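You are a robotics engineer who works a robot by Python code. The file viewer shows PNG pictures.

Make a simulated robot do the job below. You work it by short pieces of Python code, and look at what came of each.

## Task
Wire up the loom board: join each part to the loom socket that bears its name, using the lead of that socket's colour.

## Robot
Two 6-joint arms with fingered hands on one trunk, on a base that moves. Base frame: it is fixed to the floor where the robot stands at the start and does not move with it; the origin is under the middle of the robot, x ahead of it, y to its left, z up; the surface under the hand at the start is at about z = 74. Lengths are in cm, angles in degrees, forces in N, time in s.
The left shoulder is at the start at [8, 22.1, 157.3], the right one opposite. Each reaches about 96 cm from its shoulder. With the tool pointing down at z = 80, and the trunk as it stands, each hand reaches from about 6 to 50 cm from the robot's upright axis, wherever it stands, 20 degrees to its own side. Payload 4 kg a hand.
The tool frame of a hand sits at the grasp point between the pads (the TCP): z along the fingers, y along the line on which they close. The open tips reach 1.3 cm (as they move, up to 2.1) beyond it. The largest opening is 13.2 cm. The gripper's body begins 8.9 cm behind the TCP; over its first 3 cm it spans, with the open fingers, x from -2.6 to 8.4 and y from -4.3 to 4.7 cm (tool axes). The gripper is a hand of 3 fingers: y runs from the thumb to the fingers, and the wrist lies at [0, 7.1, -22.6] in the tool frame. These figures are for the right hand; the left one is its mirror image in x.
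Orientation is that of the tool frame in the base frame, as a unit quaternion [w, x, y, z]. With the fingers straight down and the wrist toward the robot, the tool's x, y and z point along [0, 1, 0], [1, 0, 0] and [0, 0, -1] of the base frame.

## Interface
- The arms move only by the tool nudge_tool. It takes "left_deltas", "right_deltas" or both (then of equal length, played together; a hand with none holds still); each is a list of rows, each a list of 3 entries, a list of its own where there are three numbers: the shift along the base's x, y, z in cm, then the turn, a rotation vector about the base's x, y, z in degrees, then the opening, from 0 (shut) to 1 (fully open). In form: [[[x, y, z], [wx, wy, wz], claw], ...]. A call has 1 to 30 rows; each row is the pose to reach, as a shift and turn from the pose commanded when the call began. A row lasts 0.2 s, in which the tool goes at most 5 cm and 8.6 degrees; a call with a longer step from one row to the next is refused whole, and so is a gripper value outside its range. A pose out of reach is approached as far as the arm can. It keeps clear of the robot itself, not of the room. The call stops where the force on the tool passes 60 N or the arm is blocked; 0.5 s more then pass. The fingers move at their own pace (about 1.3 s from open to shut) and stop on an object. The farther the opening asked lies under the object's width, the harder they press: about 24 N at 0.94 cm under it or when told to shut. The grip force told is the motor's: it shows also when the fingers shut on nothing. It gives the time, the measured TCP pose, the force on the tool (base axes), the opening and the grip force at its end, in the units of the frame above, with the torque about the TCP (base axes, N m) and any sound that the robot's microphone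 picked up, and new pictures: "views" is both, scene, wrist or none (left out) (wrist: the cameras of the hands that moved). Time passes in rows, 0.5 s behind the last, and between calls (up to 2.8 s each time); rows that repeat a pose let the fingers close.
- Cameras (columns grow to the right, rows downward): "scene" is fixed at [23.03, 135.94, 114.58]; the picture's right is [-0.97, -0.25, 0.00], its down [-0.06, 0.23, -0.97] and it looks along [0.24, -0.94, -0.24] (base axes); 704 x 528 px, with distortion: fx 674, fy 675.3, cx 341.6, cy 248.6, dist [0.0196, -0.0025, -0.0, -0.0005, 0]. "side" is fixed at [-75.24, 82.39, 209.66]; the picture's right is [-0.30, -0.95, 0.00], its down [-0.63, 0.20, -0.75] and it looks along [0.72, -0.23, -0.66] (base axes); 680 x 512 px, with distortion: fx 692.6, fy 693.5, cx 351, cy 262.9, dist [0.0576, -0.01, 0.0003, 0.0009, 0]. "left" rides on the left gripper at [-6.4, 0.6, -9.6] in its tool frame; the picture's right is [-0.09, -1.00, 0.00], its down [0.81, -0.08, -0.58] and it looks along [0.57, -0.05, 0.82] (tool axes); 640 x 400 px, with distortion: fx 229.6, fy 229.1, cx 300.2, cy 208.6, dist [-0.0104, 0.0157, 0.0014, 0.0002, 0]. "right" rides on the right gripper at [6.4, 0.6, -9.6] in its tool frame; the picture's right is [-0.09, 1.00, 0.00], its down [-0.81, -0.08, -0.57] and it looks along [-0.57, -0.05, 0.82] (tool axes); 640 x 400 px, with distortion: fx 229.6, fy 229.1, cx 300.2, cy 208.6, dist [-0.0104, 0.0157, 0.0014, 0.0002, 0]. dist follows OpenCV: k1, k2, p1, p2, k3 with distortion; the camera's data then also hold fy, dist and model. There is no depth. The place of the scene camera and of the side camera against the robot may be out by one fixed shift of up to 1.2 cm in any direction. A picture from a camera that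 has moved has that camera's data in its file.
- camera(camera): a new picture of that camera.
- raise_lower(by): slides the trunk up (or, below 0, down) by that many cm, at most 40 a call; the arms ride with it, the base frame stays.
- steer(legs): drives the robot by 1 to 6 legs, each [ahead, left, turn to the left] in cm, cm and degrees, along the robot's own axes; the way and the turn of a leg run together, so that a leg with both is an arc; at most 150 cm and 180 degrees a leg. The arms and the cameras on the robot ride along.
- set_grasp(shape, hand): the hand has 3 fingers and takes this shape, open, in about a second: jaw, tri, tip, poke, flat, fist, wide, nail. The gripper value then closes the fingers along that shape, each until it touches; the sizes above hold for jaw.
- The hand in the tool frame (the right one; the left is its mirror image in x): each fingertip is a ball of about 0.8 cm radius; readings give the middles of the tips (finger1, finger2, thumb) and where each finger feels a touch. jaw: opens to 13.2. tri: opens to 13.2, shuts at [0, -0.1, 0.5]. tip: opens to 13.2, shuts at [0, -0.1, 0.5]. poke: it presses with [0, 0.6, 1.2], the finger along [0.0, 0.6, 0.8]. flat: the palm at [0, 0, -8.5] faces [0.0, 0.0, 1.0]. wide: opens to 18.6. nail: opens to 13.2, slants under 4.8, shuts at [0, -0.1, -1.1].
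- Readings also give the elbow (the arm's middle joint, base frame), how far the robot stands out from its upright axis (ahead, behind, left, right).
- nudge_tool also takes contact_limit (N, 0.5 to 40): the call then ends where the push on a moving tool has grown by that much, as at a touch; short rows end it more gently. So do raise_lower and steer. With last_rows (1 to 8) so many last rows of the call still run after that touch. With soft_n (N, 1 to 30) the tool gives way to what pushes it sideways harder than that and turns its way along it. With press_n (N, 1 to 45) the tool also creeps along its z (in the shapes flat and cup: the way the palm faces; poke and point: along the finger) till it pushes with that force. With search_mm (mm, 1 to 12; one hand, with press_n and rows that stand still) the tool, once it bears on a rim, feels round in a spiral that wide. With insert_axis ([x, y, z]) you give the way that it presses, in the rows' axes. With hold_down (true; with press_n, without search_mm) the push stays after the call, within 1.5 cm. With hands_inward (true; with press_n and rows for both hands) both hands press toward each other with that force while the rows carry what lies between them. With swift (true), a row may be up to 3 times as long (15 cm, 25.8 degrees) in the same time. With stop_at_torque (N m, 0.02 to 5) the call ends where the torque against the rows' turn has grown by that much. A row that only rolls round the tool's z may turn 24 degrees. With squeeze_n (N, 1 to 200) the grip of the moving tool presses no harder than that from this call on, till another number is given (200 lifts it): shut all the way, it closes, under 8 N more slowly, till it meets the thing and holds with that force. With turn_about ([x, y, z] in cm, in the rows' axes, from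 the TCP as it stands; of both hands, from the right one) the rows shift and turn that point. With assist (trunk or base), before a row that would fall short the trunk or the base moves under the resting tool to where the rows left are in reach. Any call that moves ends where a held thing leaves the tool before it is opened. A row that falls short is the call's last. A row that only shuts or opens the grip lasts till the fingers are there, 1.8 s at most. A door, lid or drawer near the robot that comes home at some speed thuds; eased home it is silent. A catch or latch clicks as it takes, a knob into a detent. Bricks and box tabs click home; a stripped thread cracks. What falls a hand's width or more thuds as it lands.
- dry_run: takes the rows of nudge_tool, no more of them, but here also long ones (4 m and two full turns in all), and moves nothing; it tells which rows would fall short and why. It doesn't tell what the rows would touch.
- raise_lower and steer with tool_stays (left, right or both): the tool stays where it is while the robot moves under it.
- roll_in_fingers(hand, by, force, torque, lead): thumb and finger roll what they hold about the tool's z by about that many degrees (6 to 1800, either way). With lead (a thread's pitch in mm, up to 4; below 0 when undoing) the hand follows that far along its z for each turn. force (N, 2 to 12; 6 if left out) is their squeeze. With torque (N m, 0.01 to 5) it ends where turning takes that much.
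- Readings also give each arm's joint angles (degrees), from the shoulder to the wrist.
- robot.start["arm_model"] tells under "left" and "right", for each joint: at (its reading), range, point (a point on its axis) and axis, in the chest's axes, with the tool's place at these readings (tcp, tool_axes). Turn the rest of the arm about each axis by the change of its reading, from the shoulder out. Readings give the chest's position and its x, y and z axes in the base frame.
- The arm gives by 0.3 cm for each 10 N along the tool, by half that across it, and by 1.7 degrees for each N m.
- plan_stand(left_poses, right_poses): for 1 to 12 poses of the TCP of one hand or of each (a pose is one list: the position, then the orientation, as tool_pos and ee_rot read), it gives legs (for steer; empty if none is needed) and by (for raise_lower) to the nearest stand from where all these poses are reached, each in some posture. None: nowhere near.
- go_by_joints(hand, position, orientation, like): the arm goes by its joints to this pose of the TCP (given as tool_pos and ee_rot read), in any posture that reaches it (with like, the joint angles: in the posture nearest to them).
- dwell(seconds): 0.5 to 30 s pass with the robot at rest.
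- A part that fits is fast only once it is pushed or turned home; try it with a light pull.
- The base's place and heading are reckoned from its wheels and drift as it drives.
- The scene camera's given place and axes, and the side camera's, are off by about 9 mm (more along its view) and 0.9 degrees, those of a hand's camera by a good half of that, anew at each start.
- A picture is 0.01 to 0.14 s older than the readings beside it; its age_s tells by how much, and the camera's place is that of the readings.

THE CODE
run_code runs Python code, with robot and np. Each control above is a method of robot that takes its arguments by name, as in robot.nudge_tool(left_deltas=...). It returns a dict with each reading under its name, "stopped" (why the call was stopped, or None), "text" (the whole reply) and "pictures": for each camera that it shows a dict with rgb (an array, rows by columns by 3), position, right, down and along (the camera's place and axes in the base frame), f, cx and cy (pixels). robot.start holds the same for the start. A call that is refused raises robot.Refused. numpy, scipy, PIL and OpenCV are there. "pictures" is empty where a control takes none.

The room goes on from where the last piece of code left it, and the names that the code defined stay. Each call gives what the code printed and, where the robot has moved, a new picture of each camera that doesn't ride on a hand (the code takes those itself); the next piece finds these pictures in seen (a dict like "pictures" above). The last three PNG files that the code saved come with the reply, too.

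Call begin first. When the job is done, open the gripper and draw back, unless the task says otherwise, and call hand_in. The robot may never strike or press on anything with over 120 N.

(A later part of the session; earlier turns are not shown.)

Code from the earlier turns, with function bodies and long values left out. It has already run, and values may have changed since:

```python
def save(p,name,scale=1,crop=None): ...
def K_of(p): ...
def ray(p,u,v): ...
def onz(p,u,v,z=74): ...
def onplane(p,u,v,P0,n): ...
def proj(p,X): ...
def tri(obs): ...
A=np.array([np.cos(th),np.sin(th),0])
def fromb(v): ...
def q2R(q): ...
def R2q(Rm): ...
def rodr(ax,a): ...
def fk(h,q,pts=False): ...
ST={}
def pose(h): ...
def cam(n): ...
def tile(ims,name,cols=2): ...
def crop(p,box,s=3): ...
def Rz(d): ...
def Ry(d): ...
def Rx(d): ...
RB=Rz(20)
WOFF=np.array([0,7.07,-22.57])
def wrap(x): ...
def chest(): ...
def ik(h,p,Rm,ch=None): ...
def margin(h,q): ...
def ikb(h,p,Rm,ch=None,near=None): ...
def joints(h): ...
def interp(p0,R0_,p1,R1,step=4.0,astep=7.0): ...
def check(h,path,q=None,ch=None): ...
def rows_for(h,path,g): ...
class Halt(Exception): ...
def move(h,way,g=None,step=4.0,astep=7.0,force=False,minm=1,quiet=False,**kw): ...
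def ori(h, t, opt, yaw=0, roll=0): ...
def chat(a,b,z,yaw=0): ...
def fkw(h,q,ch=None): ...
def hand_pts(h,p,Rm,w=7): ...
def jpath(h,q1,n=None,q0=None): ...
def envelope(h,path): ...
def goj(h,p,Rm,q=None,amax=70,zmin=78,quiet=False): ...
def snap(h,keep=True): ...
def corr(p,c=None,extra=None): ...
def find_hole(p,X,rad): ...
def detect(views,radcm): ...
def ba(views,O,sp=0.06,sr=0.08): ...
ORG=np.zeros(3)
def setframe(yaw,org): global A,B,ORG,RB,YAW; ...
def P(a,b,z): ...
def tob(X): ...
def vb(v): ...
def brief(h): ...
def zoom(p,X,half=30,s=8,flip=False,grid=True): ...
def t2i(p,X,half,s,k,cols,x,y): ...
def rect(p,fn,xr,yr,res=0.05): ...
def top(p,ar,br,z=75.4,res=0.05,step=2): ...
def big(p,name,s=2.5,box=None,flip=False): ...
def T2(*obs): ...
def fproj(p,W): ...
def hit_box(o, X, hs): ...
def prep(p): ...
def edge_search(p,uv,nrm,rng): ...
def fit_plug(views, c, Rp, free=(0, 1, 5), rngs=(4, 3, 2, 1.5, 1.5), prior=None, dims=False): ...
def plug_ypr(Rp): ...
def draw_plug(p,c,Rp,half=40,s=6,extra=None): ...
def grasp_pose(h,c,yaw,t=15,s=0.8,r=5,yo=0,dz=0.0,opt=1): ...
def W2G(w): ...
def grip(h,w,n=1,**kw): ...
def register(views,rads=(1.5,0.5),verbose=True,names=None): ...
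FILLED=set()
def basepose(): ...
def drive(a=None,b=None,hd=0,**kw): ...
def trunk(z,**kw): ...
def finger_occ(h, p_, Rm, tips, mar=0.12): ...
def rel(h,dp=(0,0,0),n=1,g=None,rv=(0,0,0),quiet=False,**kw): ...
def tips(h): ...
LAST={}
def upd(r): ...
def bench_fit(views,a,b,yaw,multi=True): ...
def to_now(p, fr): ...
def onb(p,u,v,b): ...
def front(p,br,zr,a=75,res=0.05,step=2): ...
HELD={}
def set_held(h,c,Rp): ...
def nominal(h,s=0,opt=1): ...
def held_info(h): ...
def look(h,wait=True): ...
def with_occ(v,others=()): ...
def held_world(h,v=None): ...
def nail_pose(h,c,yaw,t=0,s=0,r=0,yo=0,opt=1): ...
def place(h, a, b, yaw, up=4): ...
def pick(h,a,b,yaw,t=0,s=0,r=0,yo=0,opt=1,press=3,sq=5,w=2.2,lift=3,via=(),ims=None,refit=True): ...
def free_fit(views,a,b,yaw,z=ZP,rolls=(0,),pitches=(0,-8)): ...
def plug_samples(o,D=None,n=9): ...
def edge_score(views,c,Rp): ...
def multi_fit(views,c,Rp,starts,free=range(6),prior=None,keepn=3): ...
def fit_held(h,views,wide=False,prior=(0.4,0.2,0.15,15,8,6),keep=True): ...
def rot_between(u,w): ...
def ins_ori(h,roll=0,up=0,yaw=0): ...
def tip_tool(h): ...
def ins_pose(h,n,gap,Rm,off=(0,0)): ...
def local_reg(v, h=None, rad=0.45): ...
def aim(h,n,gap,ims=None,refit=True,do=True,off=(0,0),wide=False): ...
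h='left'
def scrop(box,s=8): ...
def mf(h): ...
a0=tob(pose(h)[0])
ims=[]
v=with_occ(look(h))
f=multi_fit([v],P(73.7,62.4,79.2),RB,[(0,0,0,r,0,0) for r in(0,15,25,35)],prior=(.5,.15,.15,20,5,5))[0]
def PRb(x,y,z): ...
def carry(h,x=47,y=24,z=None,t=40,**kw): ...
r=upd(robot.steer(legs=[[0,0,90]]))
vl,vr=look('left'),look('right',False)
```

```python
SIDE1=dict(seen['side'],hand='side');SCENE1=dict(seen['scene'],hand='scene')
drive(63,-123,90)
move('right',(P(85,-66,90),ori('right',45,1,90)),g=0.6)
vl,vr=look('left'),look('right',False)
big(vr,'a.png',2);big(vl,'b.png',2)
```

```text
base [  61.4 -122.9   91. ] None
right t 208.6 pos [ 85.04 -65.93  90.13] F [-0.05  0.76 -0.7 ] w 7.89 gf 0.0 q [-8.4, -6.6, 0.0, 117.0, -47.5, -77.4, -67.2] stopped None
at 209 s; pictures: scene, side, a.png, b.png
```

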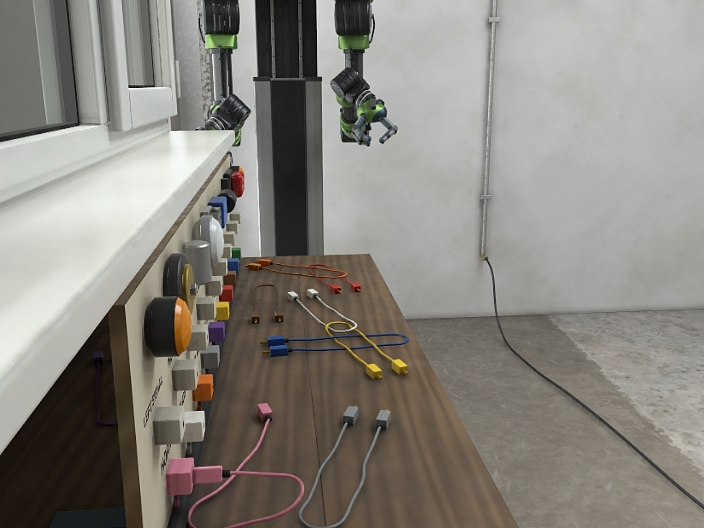

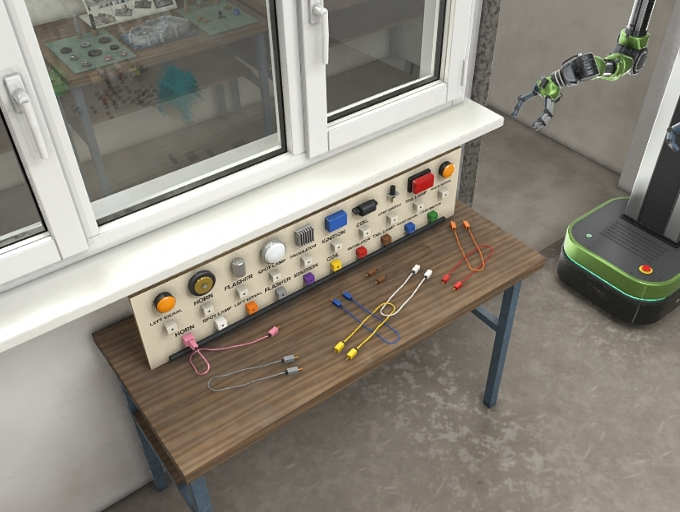

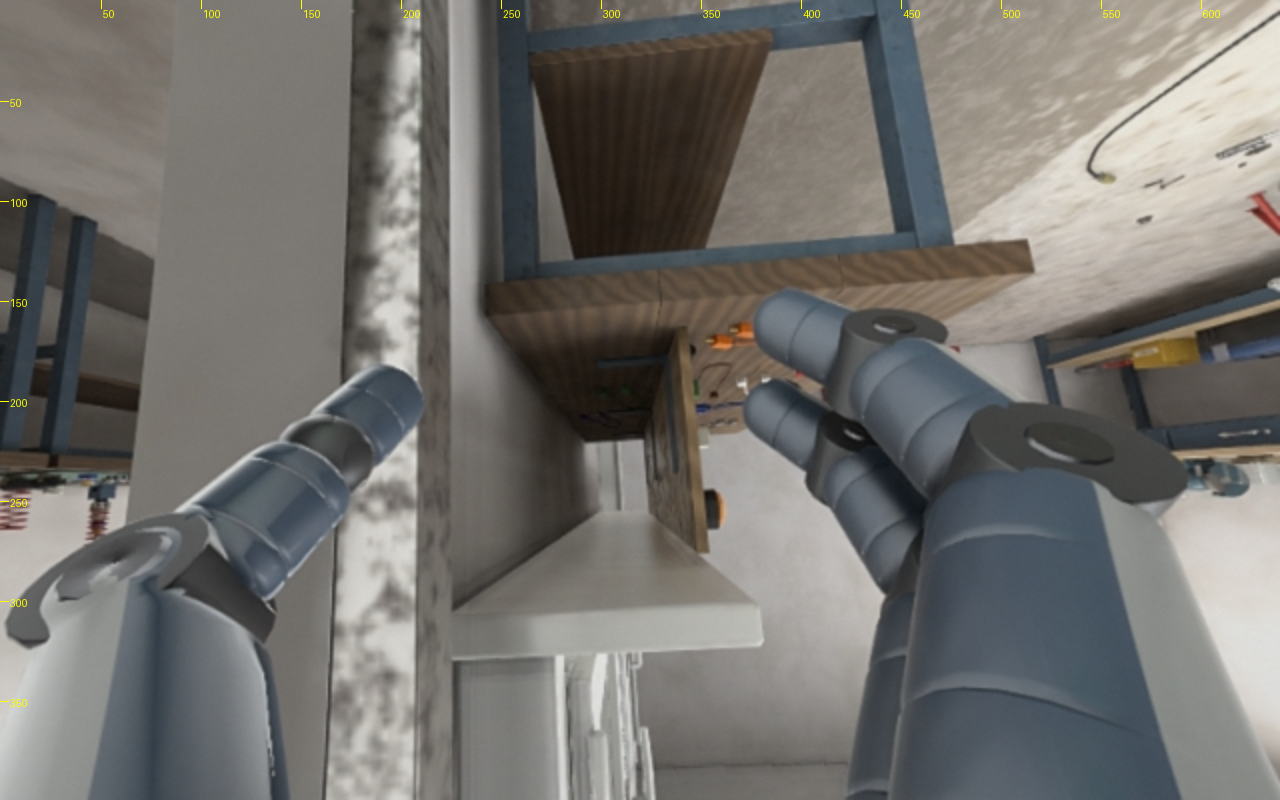

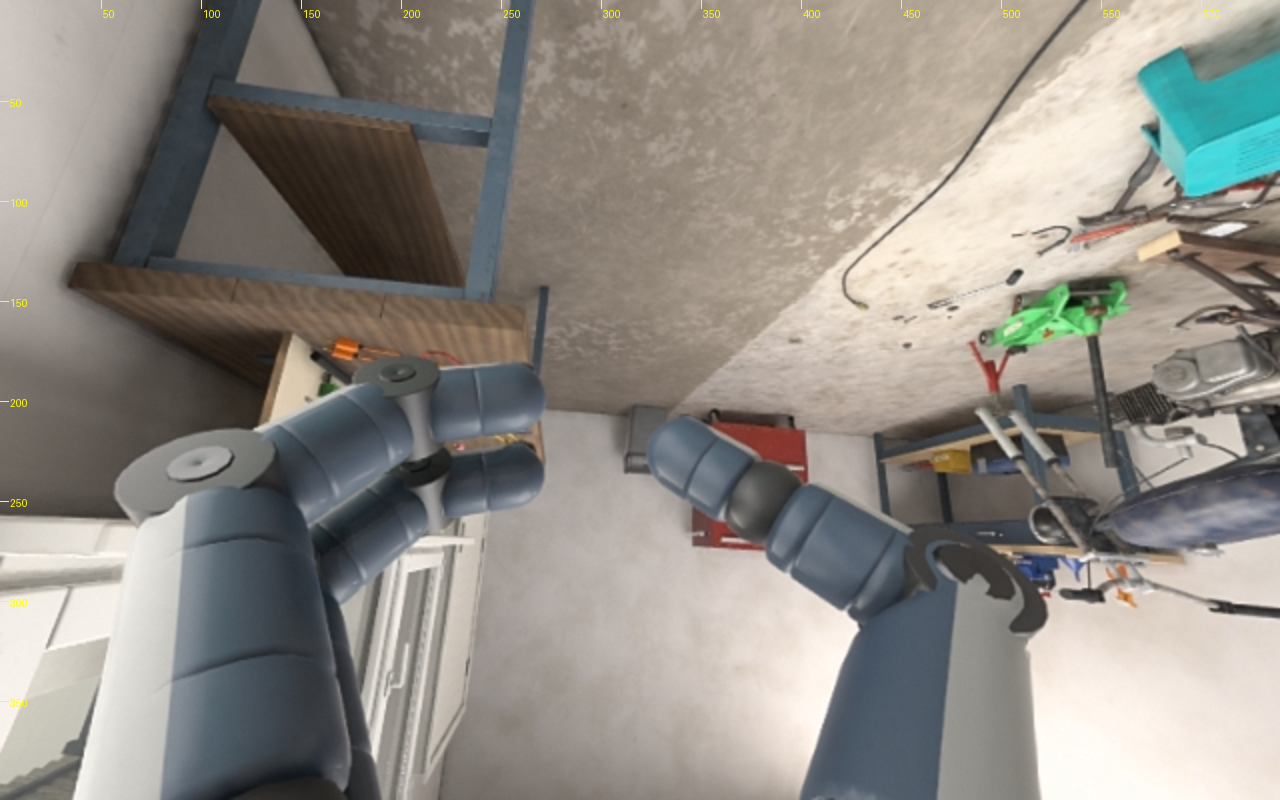

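```python
def bright(p,g=0.5):
    q=dict(p);q['rgb']=(255*(p['rgb']/255.)**g).astype('u1');q.pop('lab',None);return q
big(bright(vr),'a.png',9,(235,130,375,290))
def oz(p,u,v,z=74.05): return tob(onz(p,u,v,z))
print('bench corners',oz(vr,243.5,157.5),oz(vr,516.5,136),'board foot',oz(vr,344,163.5),oz(vr,337.5,164))
print('left cam: corners',oz(vl,34.5,143),oz(vl,146,166.5))
print('sill',tob(onz(vr,380,302,100.2)),tob(onz(vr,227,305,100.2)))
```

```text
bench corners [ 96.58 -33.53  74.04] [ 44.58 -33.61  74.04] board foot [ 75.65 -25.67  74.04] [ 77.13 -25.66  74.04]
left cam: corners [ 96.76 -33.72  74.04] [ 76.54 -25.95  74.04]
sill [ 75.51 -43.16 100.19] [ 97.45 -40.57 100.19]
at 209 s; pictures: a.png
```

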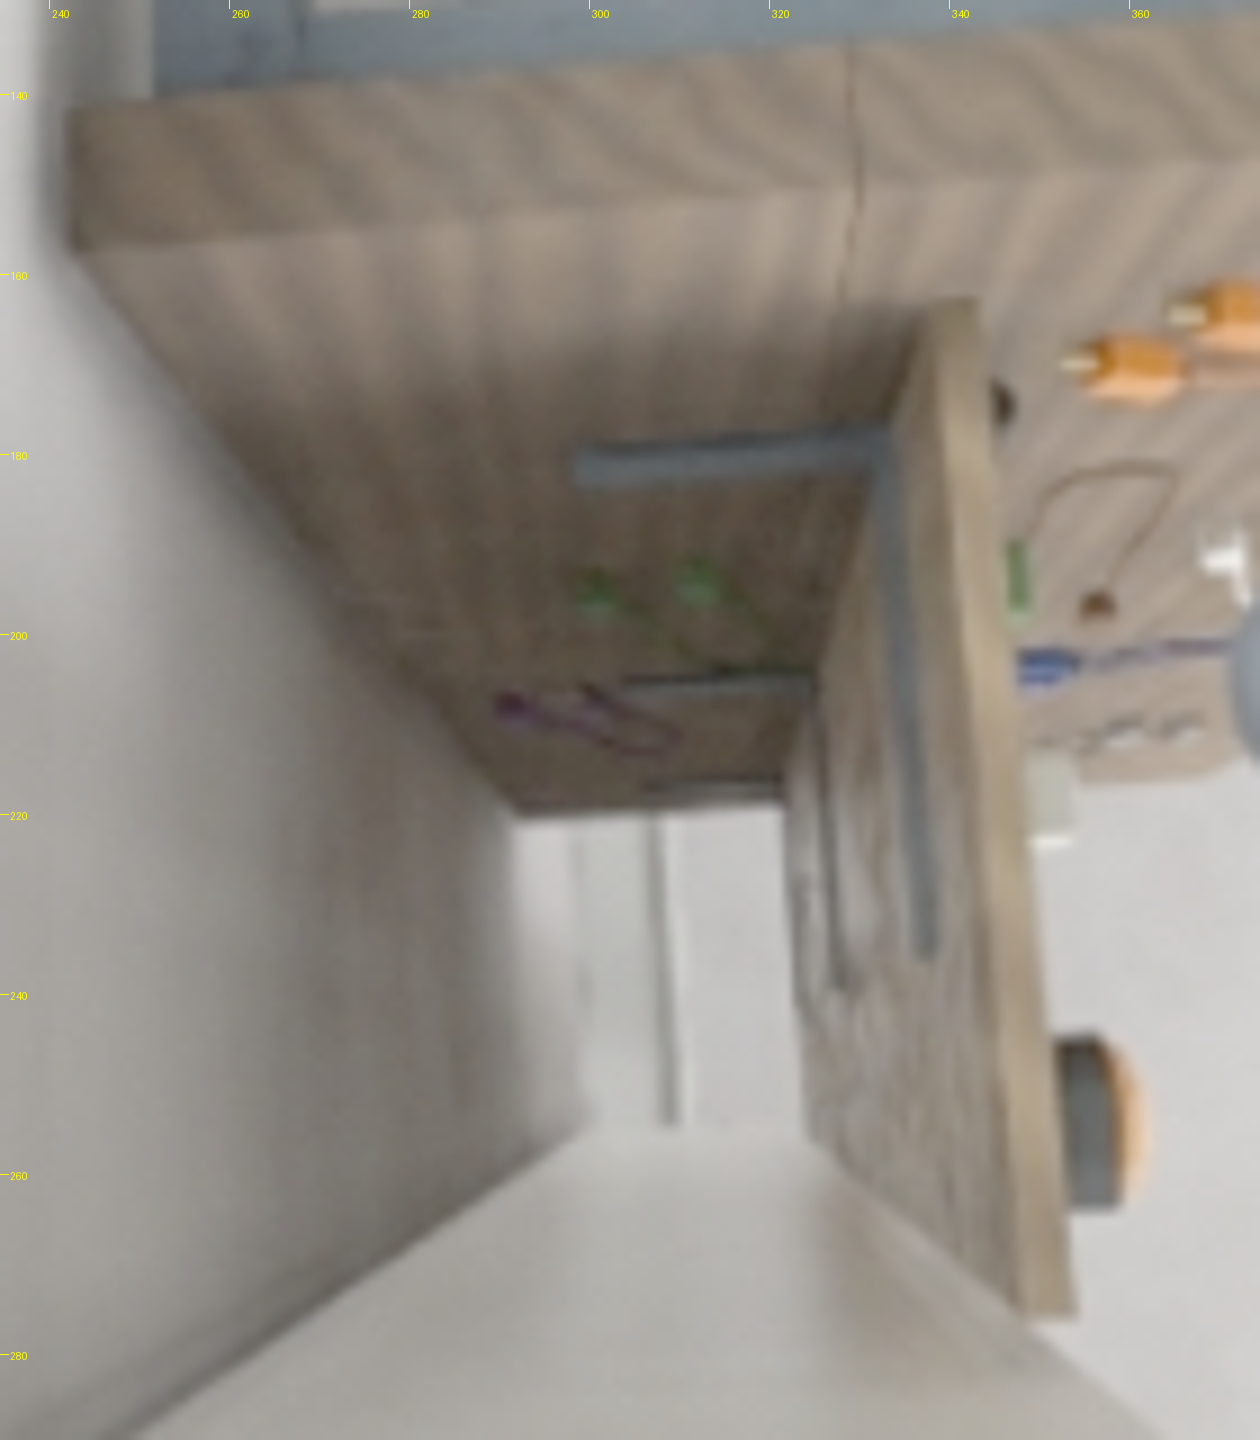

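```python
setframe(YAW,ORG+RB@np.array([-1.3,5.1,0]))
print(basepose())
move('right',(P(84,-72,92),ori('right',45,1,90)),quiet=True)
drive(63,-112,90)
tgt=(P(52,-42,90),ori('left',40,1,45));print(check('left',interp(*pose('left'),*tgt)))
grip('left',8)
move('left',tgt)
vl=look('left');big(vl,'a.png',2)
register([vl],rads=(1.8,0.8,0.5))
print(basepose())
```

```text
(np.float64(62.69276581689224), np.float64(-128.03804779931406), np.float64(91.04108231607472))
base [  63.1 -112.1   90.6] None
(np.float64(14.3), np.float64(8.9), array([  -7.53,   15.65,    0.  ,   92.03,  -14.2 ,  -55.29, -110.69]))
left t 215.2 pos [ 51.95 -41.94  89.82] F [ 1.1  -0.18  0.5 ] w 7.93 gf 0.0 q [-7.8, 15.3, 0.0, 92.9, -14.3, -55.9, -110.4] stopped None
register: n 4 med px 0.07 inl 4 dyaw -0.05 shift [ 0.04 -0.73 -0.02] ORGz -0.01
(np.float64(63.03114404109205), np.float64(-111.39907821570918), np.float64(90.69354161025862))
at 216 s; pictures: scene, side, a.png
```

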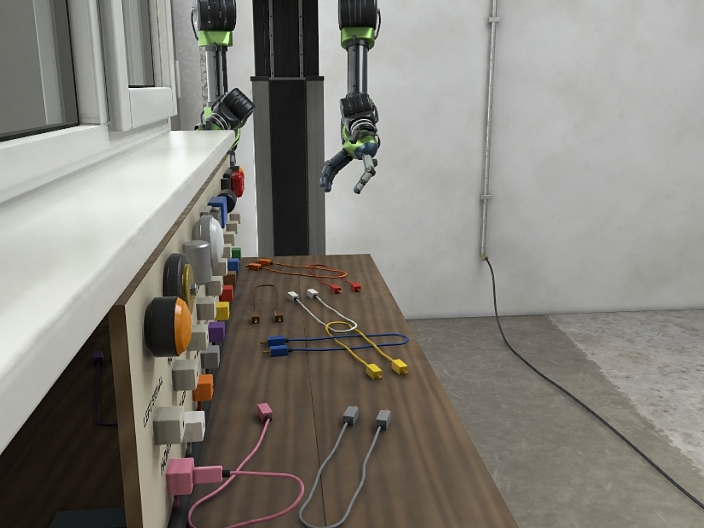

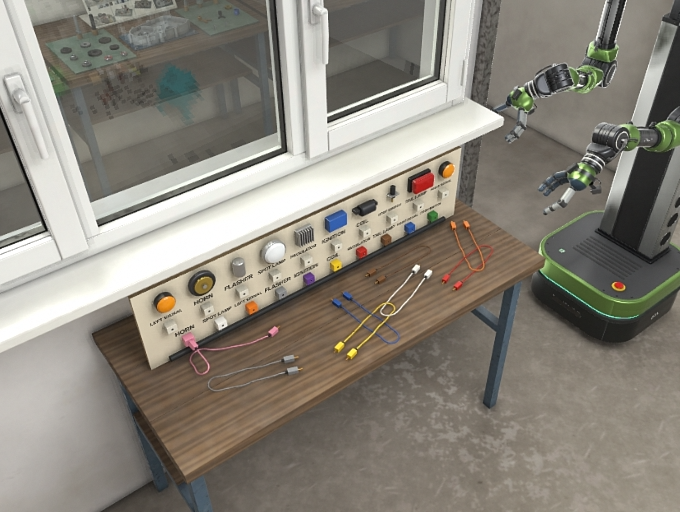

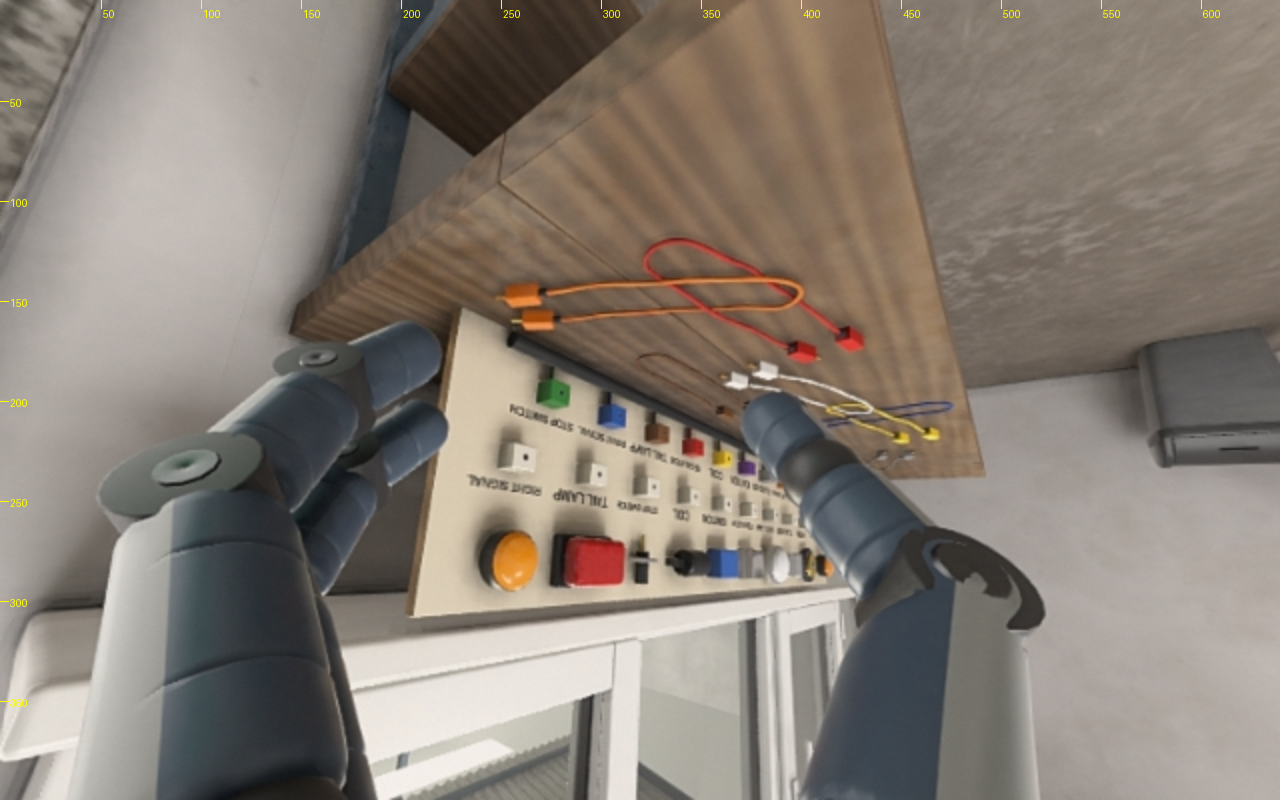

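```python
vr=look('right');big(vr,'a.png',2)
carry('left',47,24)
drive(64,-143,90)
q=np.array([40,5,0,122,0,-45,0.]);p_,Rm,_=fkw('left',q)
r=upd(robot.go_by_joints(hand='left',position=[float(x) for x in p_],orientation=R2q(Rm),like=[float(x) for x in q]));brief('left')
print(basepose(),tob(chest()[0]))
for t,r_,hd in((50,17,90),(55,20,90),(38,14,82),(35,12,82)):
    Rm=ori('right',t,1,hd,r_);W=RB.T@(Rm@WOFF);print(t,r_,hd,'wrist rel TCP',W)
    ch=(P(64,-143+.4,91),RB@Rz(90));Wt=P(87,-143+7.9+70.6,92);q,m=ikb('right',Wt-Rm@WOFF,Rm,ch);print('   ',tob(Wt-Rm@WOFF),q,m,tob(fkw('right',q,ch)[2][[1,3,5]]).tolist())
```

```text
base [  63.9 -142.    90.5] None
left t 223.7 pos [  3.1  -89.35 122.12] F [ 0.63 -0.01  0.5 ] w 7.93 gf 0.2 q [40.1, 4.7, 0.0, 122.8, 0.0, -45.2, -0.2] stopped None
(np.float64(63.89403318604987), np.float64(-141.9949671932093), np.float64(90.49354161025863)) [  63.9  -141.9   135.52]
50 17 90 wrist rel TCP [ -2.52 -17.29  15.94]
    [ 89.52 -47.21  76.06] [  0.53  73.65   0.    35.63 -29.67 -70.1  -64.76] 21.625302021824695 [[86.3497672424184, -135.06894368526764, 91.00000356463208], [86.68157853023301, -98.00220616929121, 84.1907986777908], [86.99899236211884, -64.49041473948735, 91.99278851707493]]
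55 20 90 wrist rel TCP [ -2.22 -18.49  14.58]
    [ 89.22 -46.01  77.42] [  0.53  73.65   0.    35.63 -29.08 -67.21 -59.94] 21.625302021824695 [[86.3497672424184, -135.06894368526764, 91.00000356463208], [86.68157853023301, -98.00220616929121, 84.1907986777908], [86.9989953963007, -64.49043891097809, 91.99285691204908]]
38 14 82 wrist rel TCP [ -4.47 -13.4   18.97]
    [ 91.47 -51.1   73.03] [  0.53  73.65   0.    35.63 -32.7  -82.07 -67.71] 21.625302021824695 [[86.3497672424184, -135.06894368526764, 91.00000356463208], [86.68157853023301, -98.00220616929121, 84.1907986777908], [86.99898857225759, -64.49029113095885, 91.99243842820312]]
35 12 82 wrist rel TCP [ -4.84 -12.39  19.55]
    [ 91.84 -52.11  72.45] [  0.53  73.65   0.    35.63 -33.66 -84.07 -70.44] 21.625302021824695 [[86.3497672424184, -135.06894368526764, 91.00000356463208], [86.68157853023301, -98.00220616929121, 84.1907986777908], [86.99899147275353, -64.49025193570183, 91.99232730255844]]
at 224 s; pictures: scene, side, a.png
```

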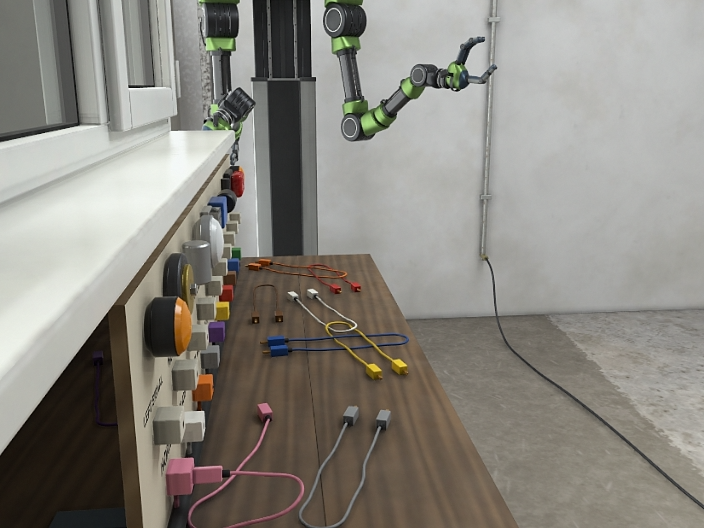

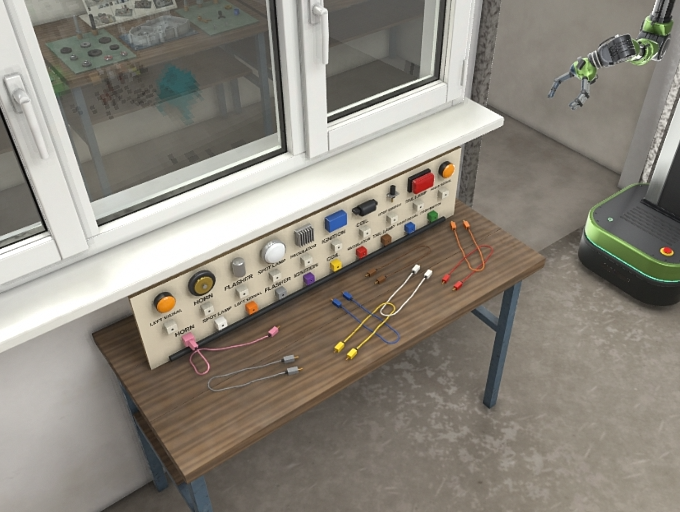

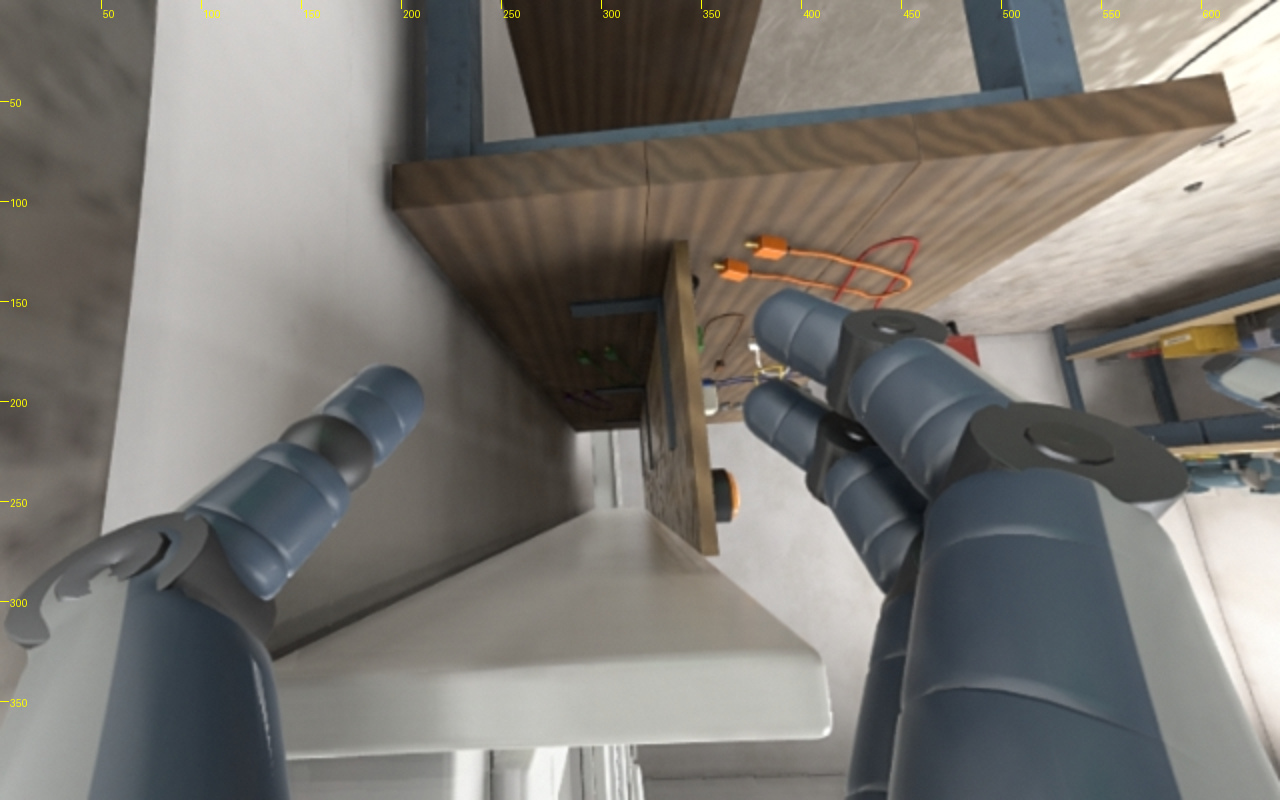

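```python
def oz2(p,u,v,z=74.05): return tob(onz(p,u/2-.25,v/2-.25,z))
print('bench corners',oz2(vr,393,208),oz2(vr,1235,121),'far',oz2(vr,577,431))
print('board foot',oz2(vr,689,240),oz2(vr,674,241),'top',onb(vr,719/2,554/2,-31),onb(vr,702/2,555/2,-31))
print('bracket',oz2(vr,571,306),oz2(vr,571,320,74.5),oz2(vr,660,297), 'mid',oz2(vr,595,391))
print('green',oz2(vr,585,357,74.7),oz2(vr,611,353,74.7),'purple',oz2(vr,569,398,74.7),oz2(vr,586,395,74.7))
print('sill',onb(vr,820/2,650/2,-48),onb(vr,830/2,735/2,-48),onb(vr,275/2,657/2,-48))
print('wall end line',[onb(vr,u/2,v/2,-57) for u,v in((157,0),(103,530))],[tob(onplane(vr,u/2,v/2,P(99,0,0),A)) for u,v in((157,0),(103,530))])
print('leg',[onb(vr,u/2,v/2,-36) for u,v in((427,155),(472,150),(1028,95),(1083,88))])
big(bright(vr),'a.png',10,(265,140,345,220))
```

```text
bench corners [ 97.95 -38.18  74.06] [ 45.88 -38.31  74.06] far [97.66 76.7  74.06]
board foot [ 76.96 -30.9   74.06] [ 78.19 -30.94  74.06] top [ 77.02 -31.    98.89] [ 78.24 -31.    98.89]
bracket [ 88.   -19.57  74.06] [ 88.36 -16.75  74.51] [ 78.55 -20.11  74.06] mid [88.26 22.03 74.06]
green [88.02 -2.97 74.71] [84.28 -3.96 74.71] purple [93.65 23.86 74.71] [90.08 22.16 74.71]
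sill [ 76.95 -48.    99.99] [ 77.  -48.  102.7] [ 96.93 -48.    99.39]
wall end line [array([ 93.68, -57.  ,  81.92]), array([ 93.66, -57.  ,  94.19])] [array([ 99.  , -52.46,  75.61]), array([ 99.  , -52.44,  94.25])]
leg [array([ 96.53, -36.  ,  68.41]), array([ 93.12, -36.  ,  68.34]), array([ 53.84, -36.  ,  68.43]), array([ 50.44, -36.  ,  68.45])]
at 224 s; pictures: a.png
```

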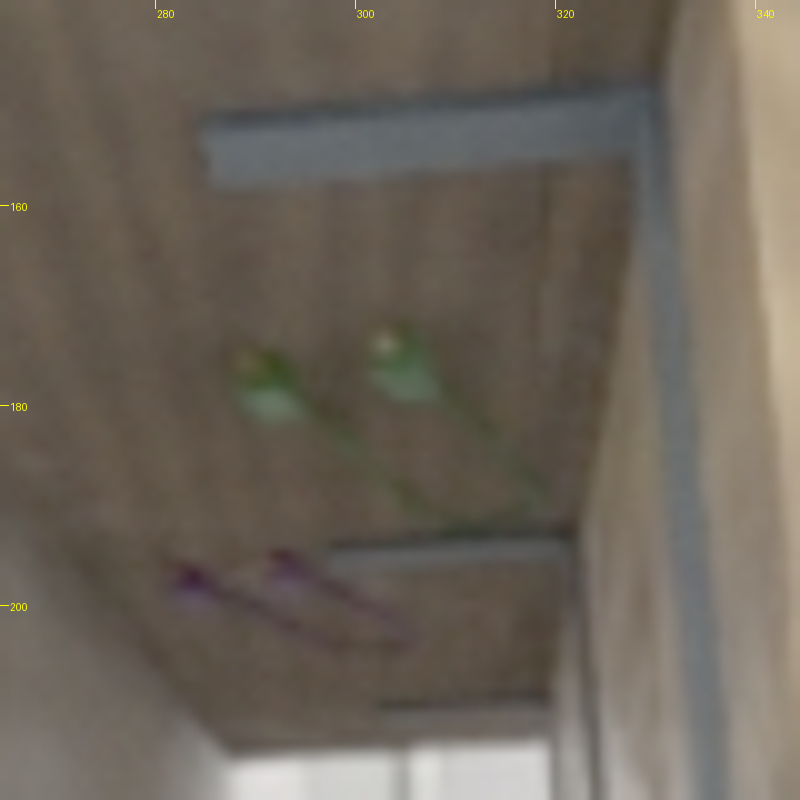

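```python
upd(robot.set_grasp(shape='nail',hand='right'));grip('right',2.4)
trunk(91.5);brief('right');brief('left')
Rt=ori('right',55,1,90,20)
b0=basepose()[1]
q1=np.array([0.5,72,0,37,-29,-67,-60.]);
way=[(P(88,b0+68,66),Rt),(P(89,b0+85,77),Rt),(P(89.3,b0+95,78.5),Rt)]
cur=pose('right');path=[]
for w_ in way: path+=interp(*cur,*w_);cur=w_
print(check('right',path))
move('right',way,step=3)
def armpts(h):
    _,_,Pp=fkw(h,joints(h));return dict(sh=tob(Pp[1]).round(1),el=tob(ST[h+'_elbow']).round(1),wr=tob(pose(h)[0]+pose(h)[1]@WOFF).round(1),tcp=tob(pose(h)[0]).round(1))
print(armpts('right'),ST['stands out'],ST['chest position'])
vr=look('right');big(bright(vr,0.7),'a.png',2)
s_=cam('side');big(s_,'b.png',4,(420,40,680,330))
```

```text
right t 233.8 pos [ 85.37 -86.2   47.94] F [-0.07 -0.19 -0.3 ] w 2.45 gf 0.1 q [-12.7, -6.7, 0.0, 120.1, -49.3, -82.4, -66.8] stopped None
left t 233.8 pos [  3.14 -89.5   78.12] F [-0.38  0.13  0.5 ] w 7.93 gf 0.0 q [40.1, 4.6, 0.0, 122.7, 0.2, -45.0, -0.1] stopped None
(np.float64(21.4), np.float64(14.5), array([  1.57,  68.13,   0.  ,  48.13, -27.65, -73.16, -63.68]))
STOPPED stopped in row 18 (right hand): the force on the tool passed its limit at 69 N (the readings are from after the stop); the commanded pose is now the measured one
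right t 238.1 pos [ 88.3  -55.45  77.02] F [-3.8  -4.18  2.2 ] w 2.57 gf 0.0 q [-0.1, 52.8, 0.0, 79.1, -30.4, -90.3, -66.6] stopped stopped in row 18 (right hand): the force on the tool passed its limit at 69 N (the readings are from after the stop); the commanded pose is now the measured one
{'sh': array([  86. , -134.1,   91.6]), 'el': array([  85.4, -101.7,   71.9]), 'wr': array([ 84.7, -73.5,  91.9]), 'tcp': array([ 88.3, -55.4,  77. ])} [87.5, 29.0, 63.7, 33.8] [104.04, -109.26, 91.6]
at 239 s; hardest force stop 69 N; pictures: scene, side, a.png, b.png
```

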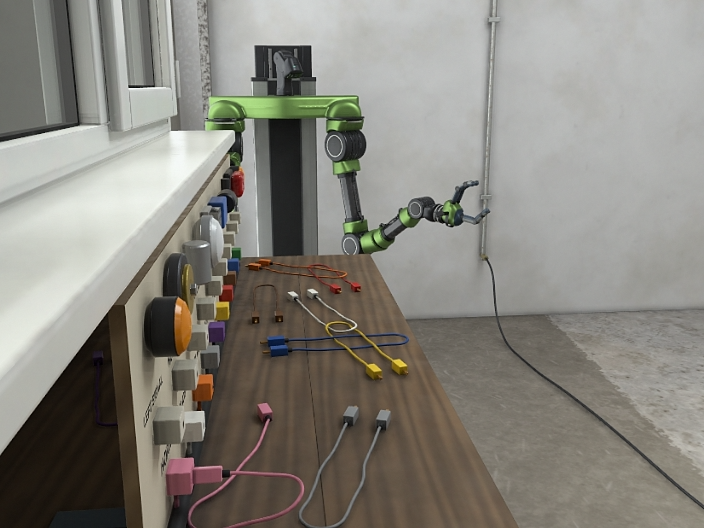

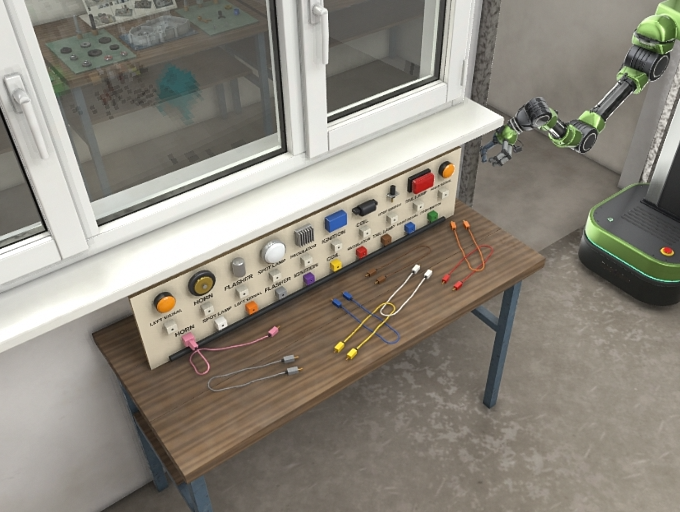

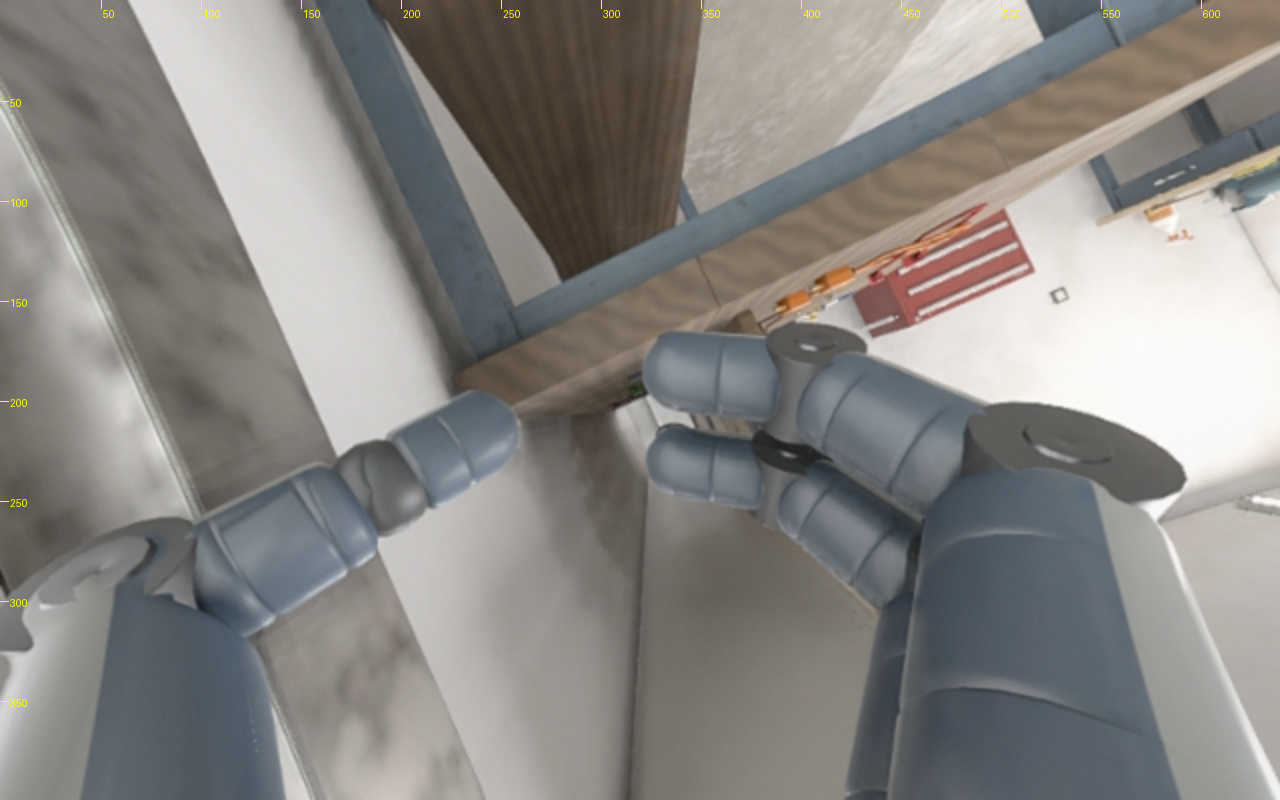

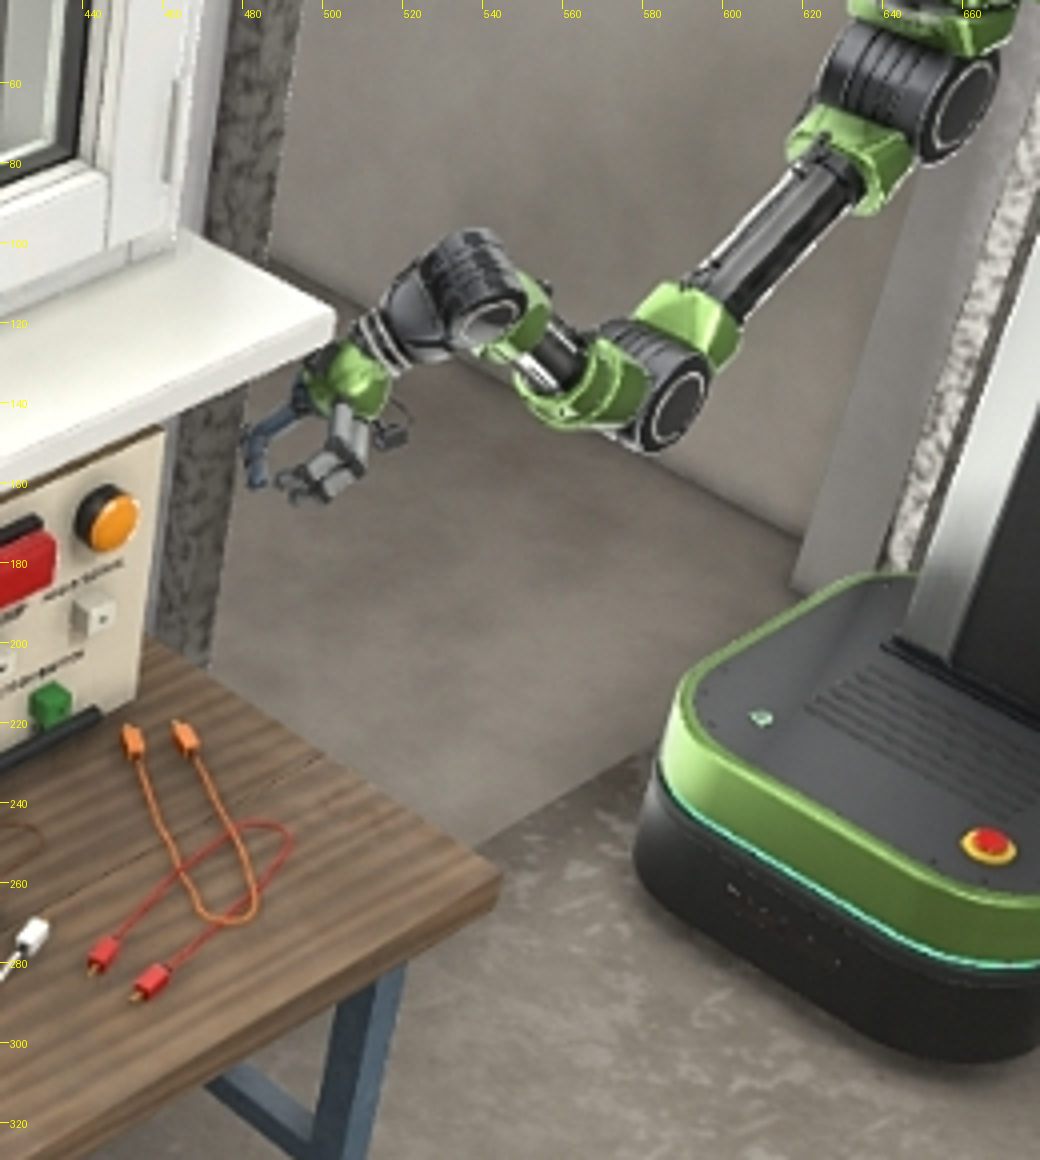

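```python
tips('right')
rel('right',(-2,-2,0),4,contact_limit=8)
move('right',(P(84,-68,88),ori('right',50,1,80,0)),contact_limit=8)
va=look('right')
move('right',(P(78,-66,84),ori('right',50,1,55,0)),contact_limit=8)
vb_=look('right')
big(va,'a.png',2);big(vb_,'b.png',2)
```

```text
tips [[1.22, 2.08, -1.18], [-1.25, 2.07, -1.12], [-0.05, -2.21, -1.07]] touch [None, None, [-0.57, -6.1, -3.99]] w 2.6 gf 0.1
right t 240.9 pos [ 86.29 -57.68  76.98] F [-0.22  0.29 -0.7 ] w 2.45 gf 0.0 q [-1.8, 50.0, 0.0, 85.3, -30.7, -93.3, -67.9] stopped None
right t 247.6 pos [ 84.05 -67.86  87.88] F [ 0.2   0.88 -0.5 ] w 2.45 gf 0.2 q [-12.4, 55.5, 0.0, 98.8, -60.4, -108.7, -92.7] stopped None
Traceback (most recent call last):
  File "code49", line 6, in <module>
    move('right',(P(78,-66,84),ori('right',50,1,55,0)),contact_limit=8)
    ~~~~^^^^^^^^^^^^^^^^^^^^^^^^^^^^^^^^^^^^^^^^^^^^^^^^^^^^^^^^^^^^^^^
  File "code7", line 70, in move
    if (m<minm or j>45) and not force: raise Halt(f'path bad: margin {m} jump {j} q {q}')
                                       ^^^^^^^^^^^^^^^^^^^^^^^^^^^^^^^^^^^^^^^^^^^^^^^^^^
Halt: path bad: margin -4.9 jump 8.6 q [ -21.5    62.9     0.     70.19  -76.11 -119.94  -63.6 ]
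at 248 s; pictures: scene, side
```

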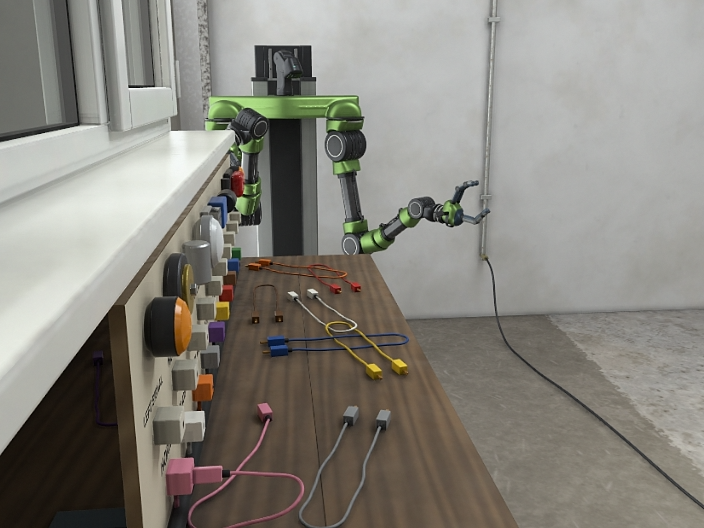

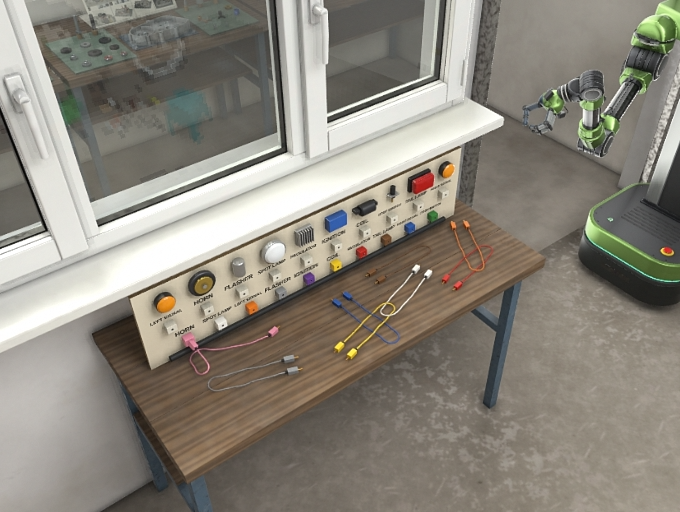

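```python
Rm=ori('right',55,1,90,20);print('touch point',tob(P(88.3,-55.45,77.02)+Rm@np.array([-0.57,-6.1,-3.99])))
move('right',(P(84,-68,88),ori('right',50,1,90,0)),contact_limit=8,quiet=True)
grip('right',11)
va=look('right');big(bright(va,0.8),'a.png',2)
move('right',(P(74,-62,86),ori('right',50,1,72,0)),contact_limit=8,quiet=True)
vb_=look('right');big(bright(vb_,0.8),'b.png',2)
```

```text
touch point [ 94.97 -58.39  77.52]
at 257 s; pictures: scene, side, a.png, b.png
```

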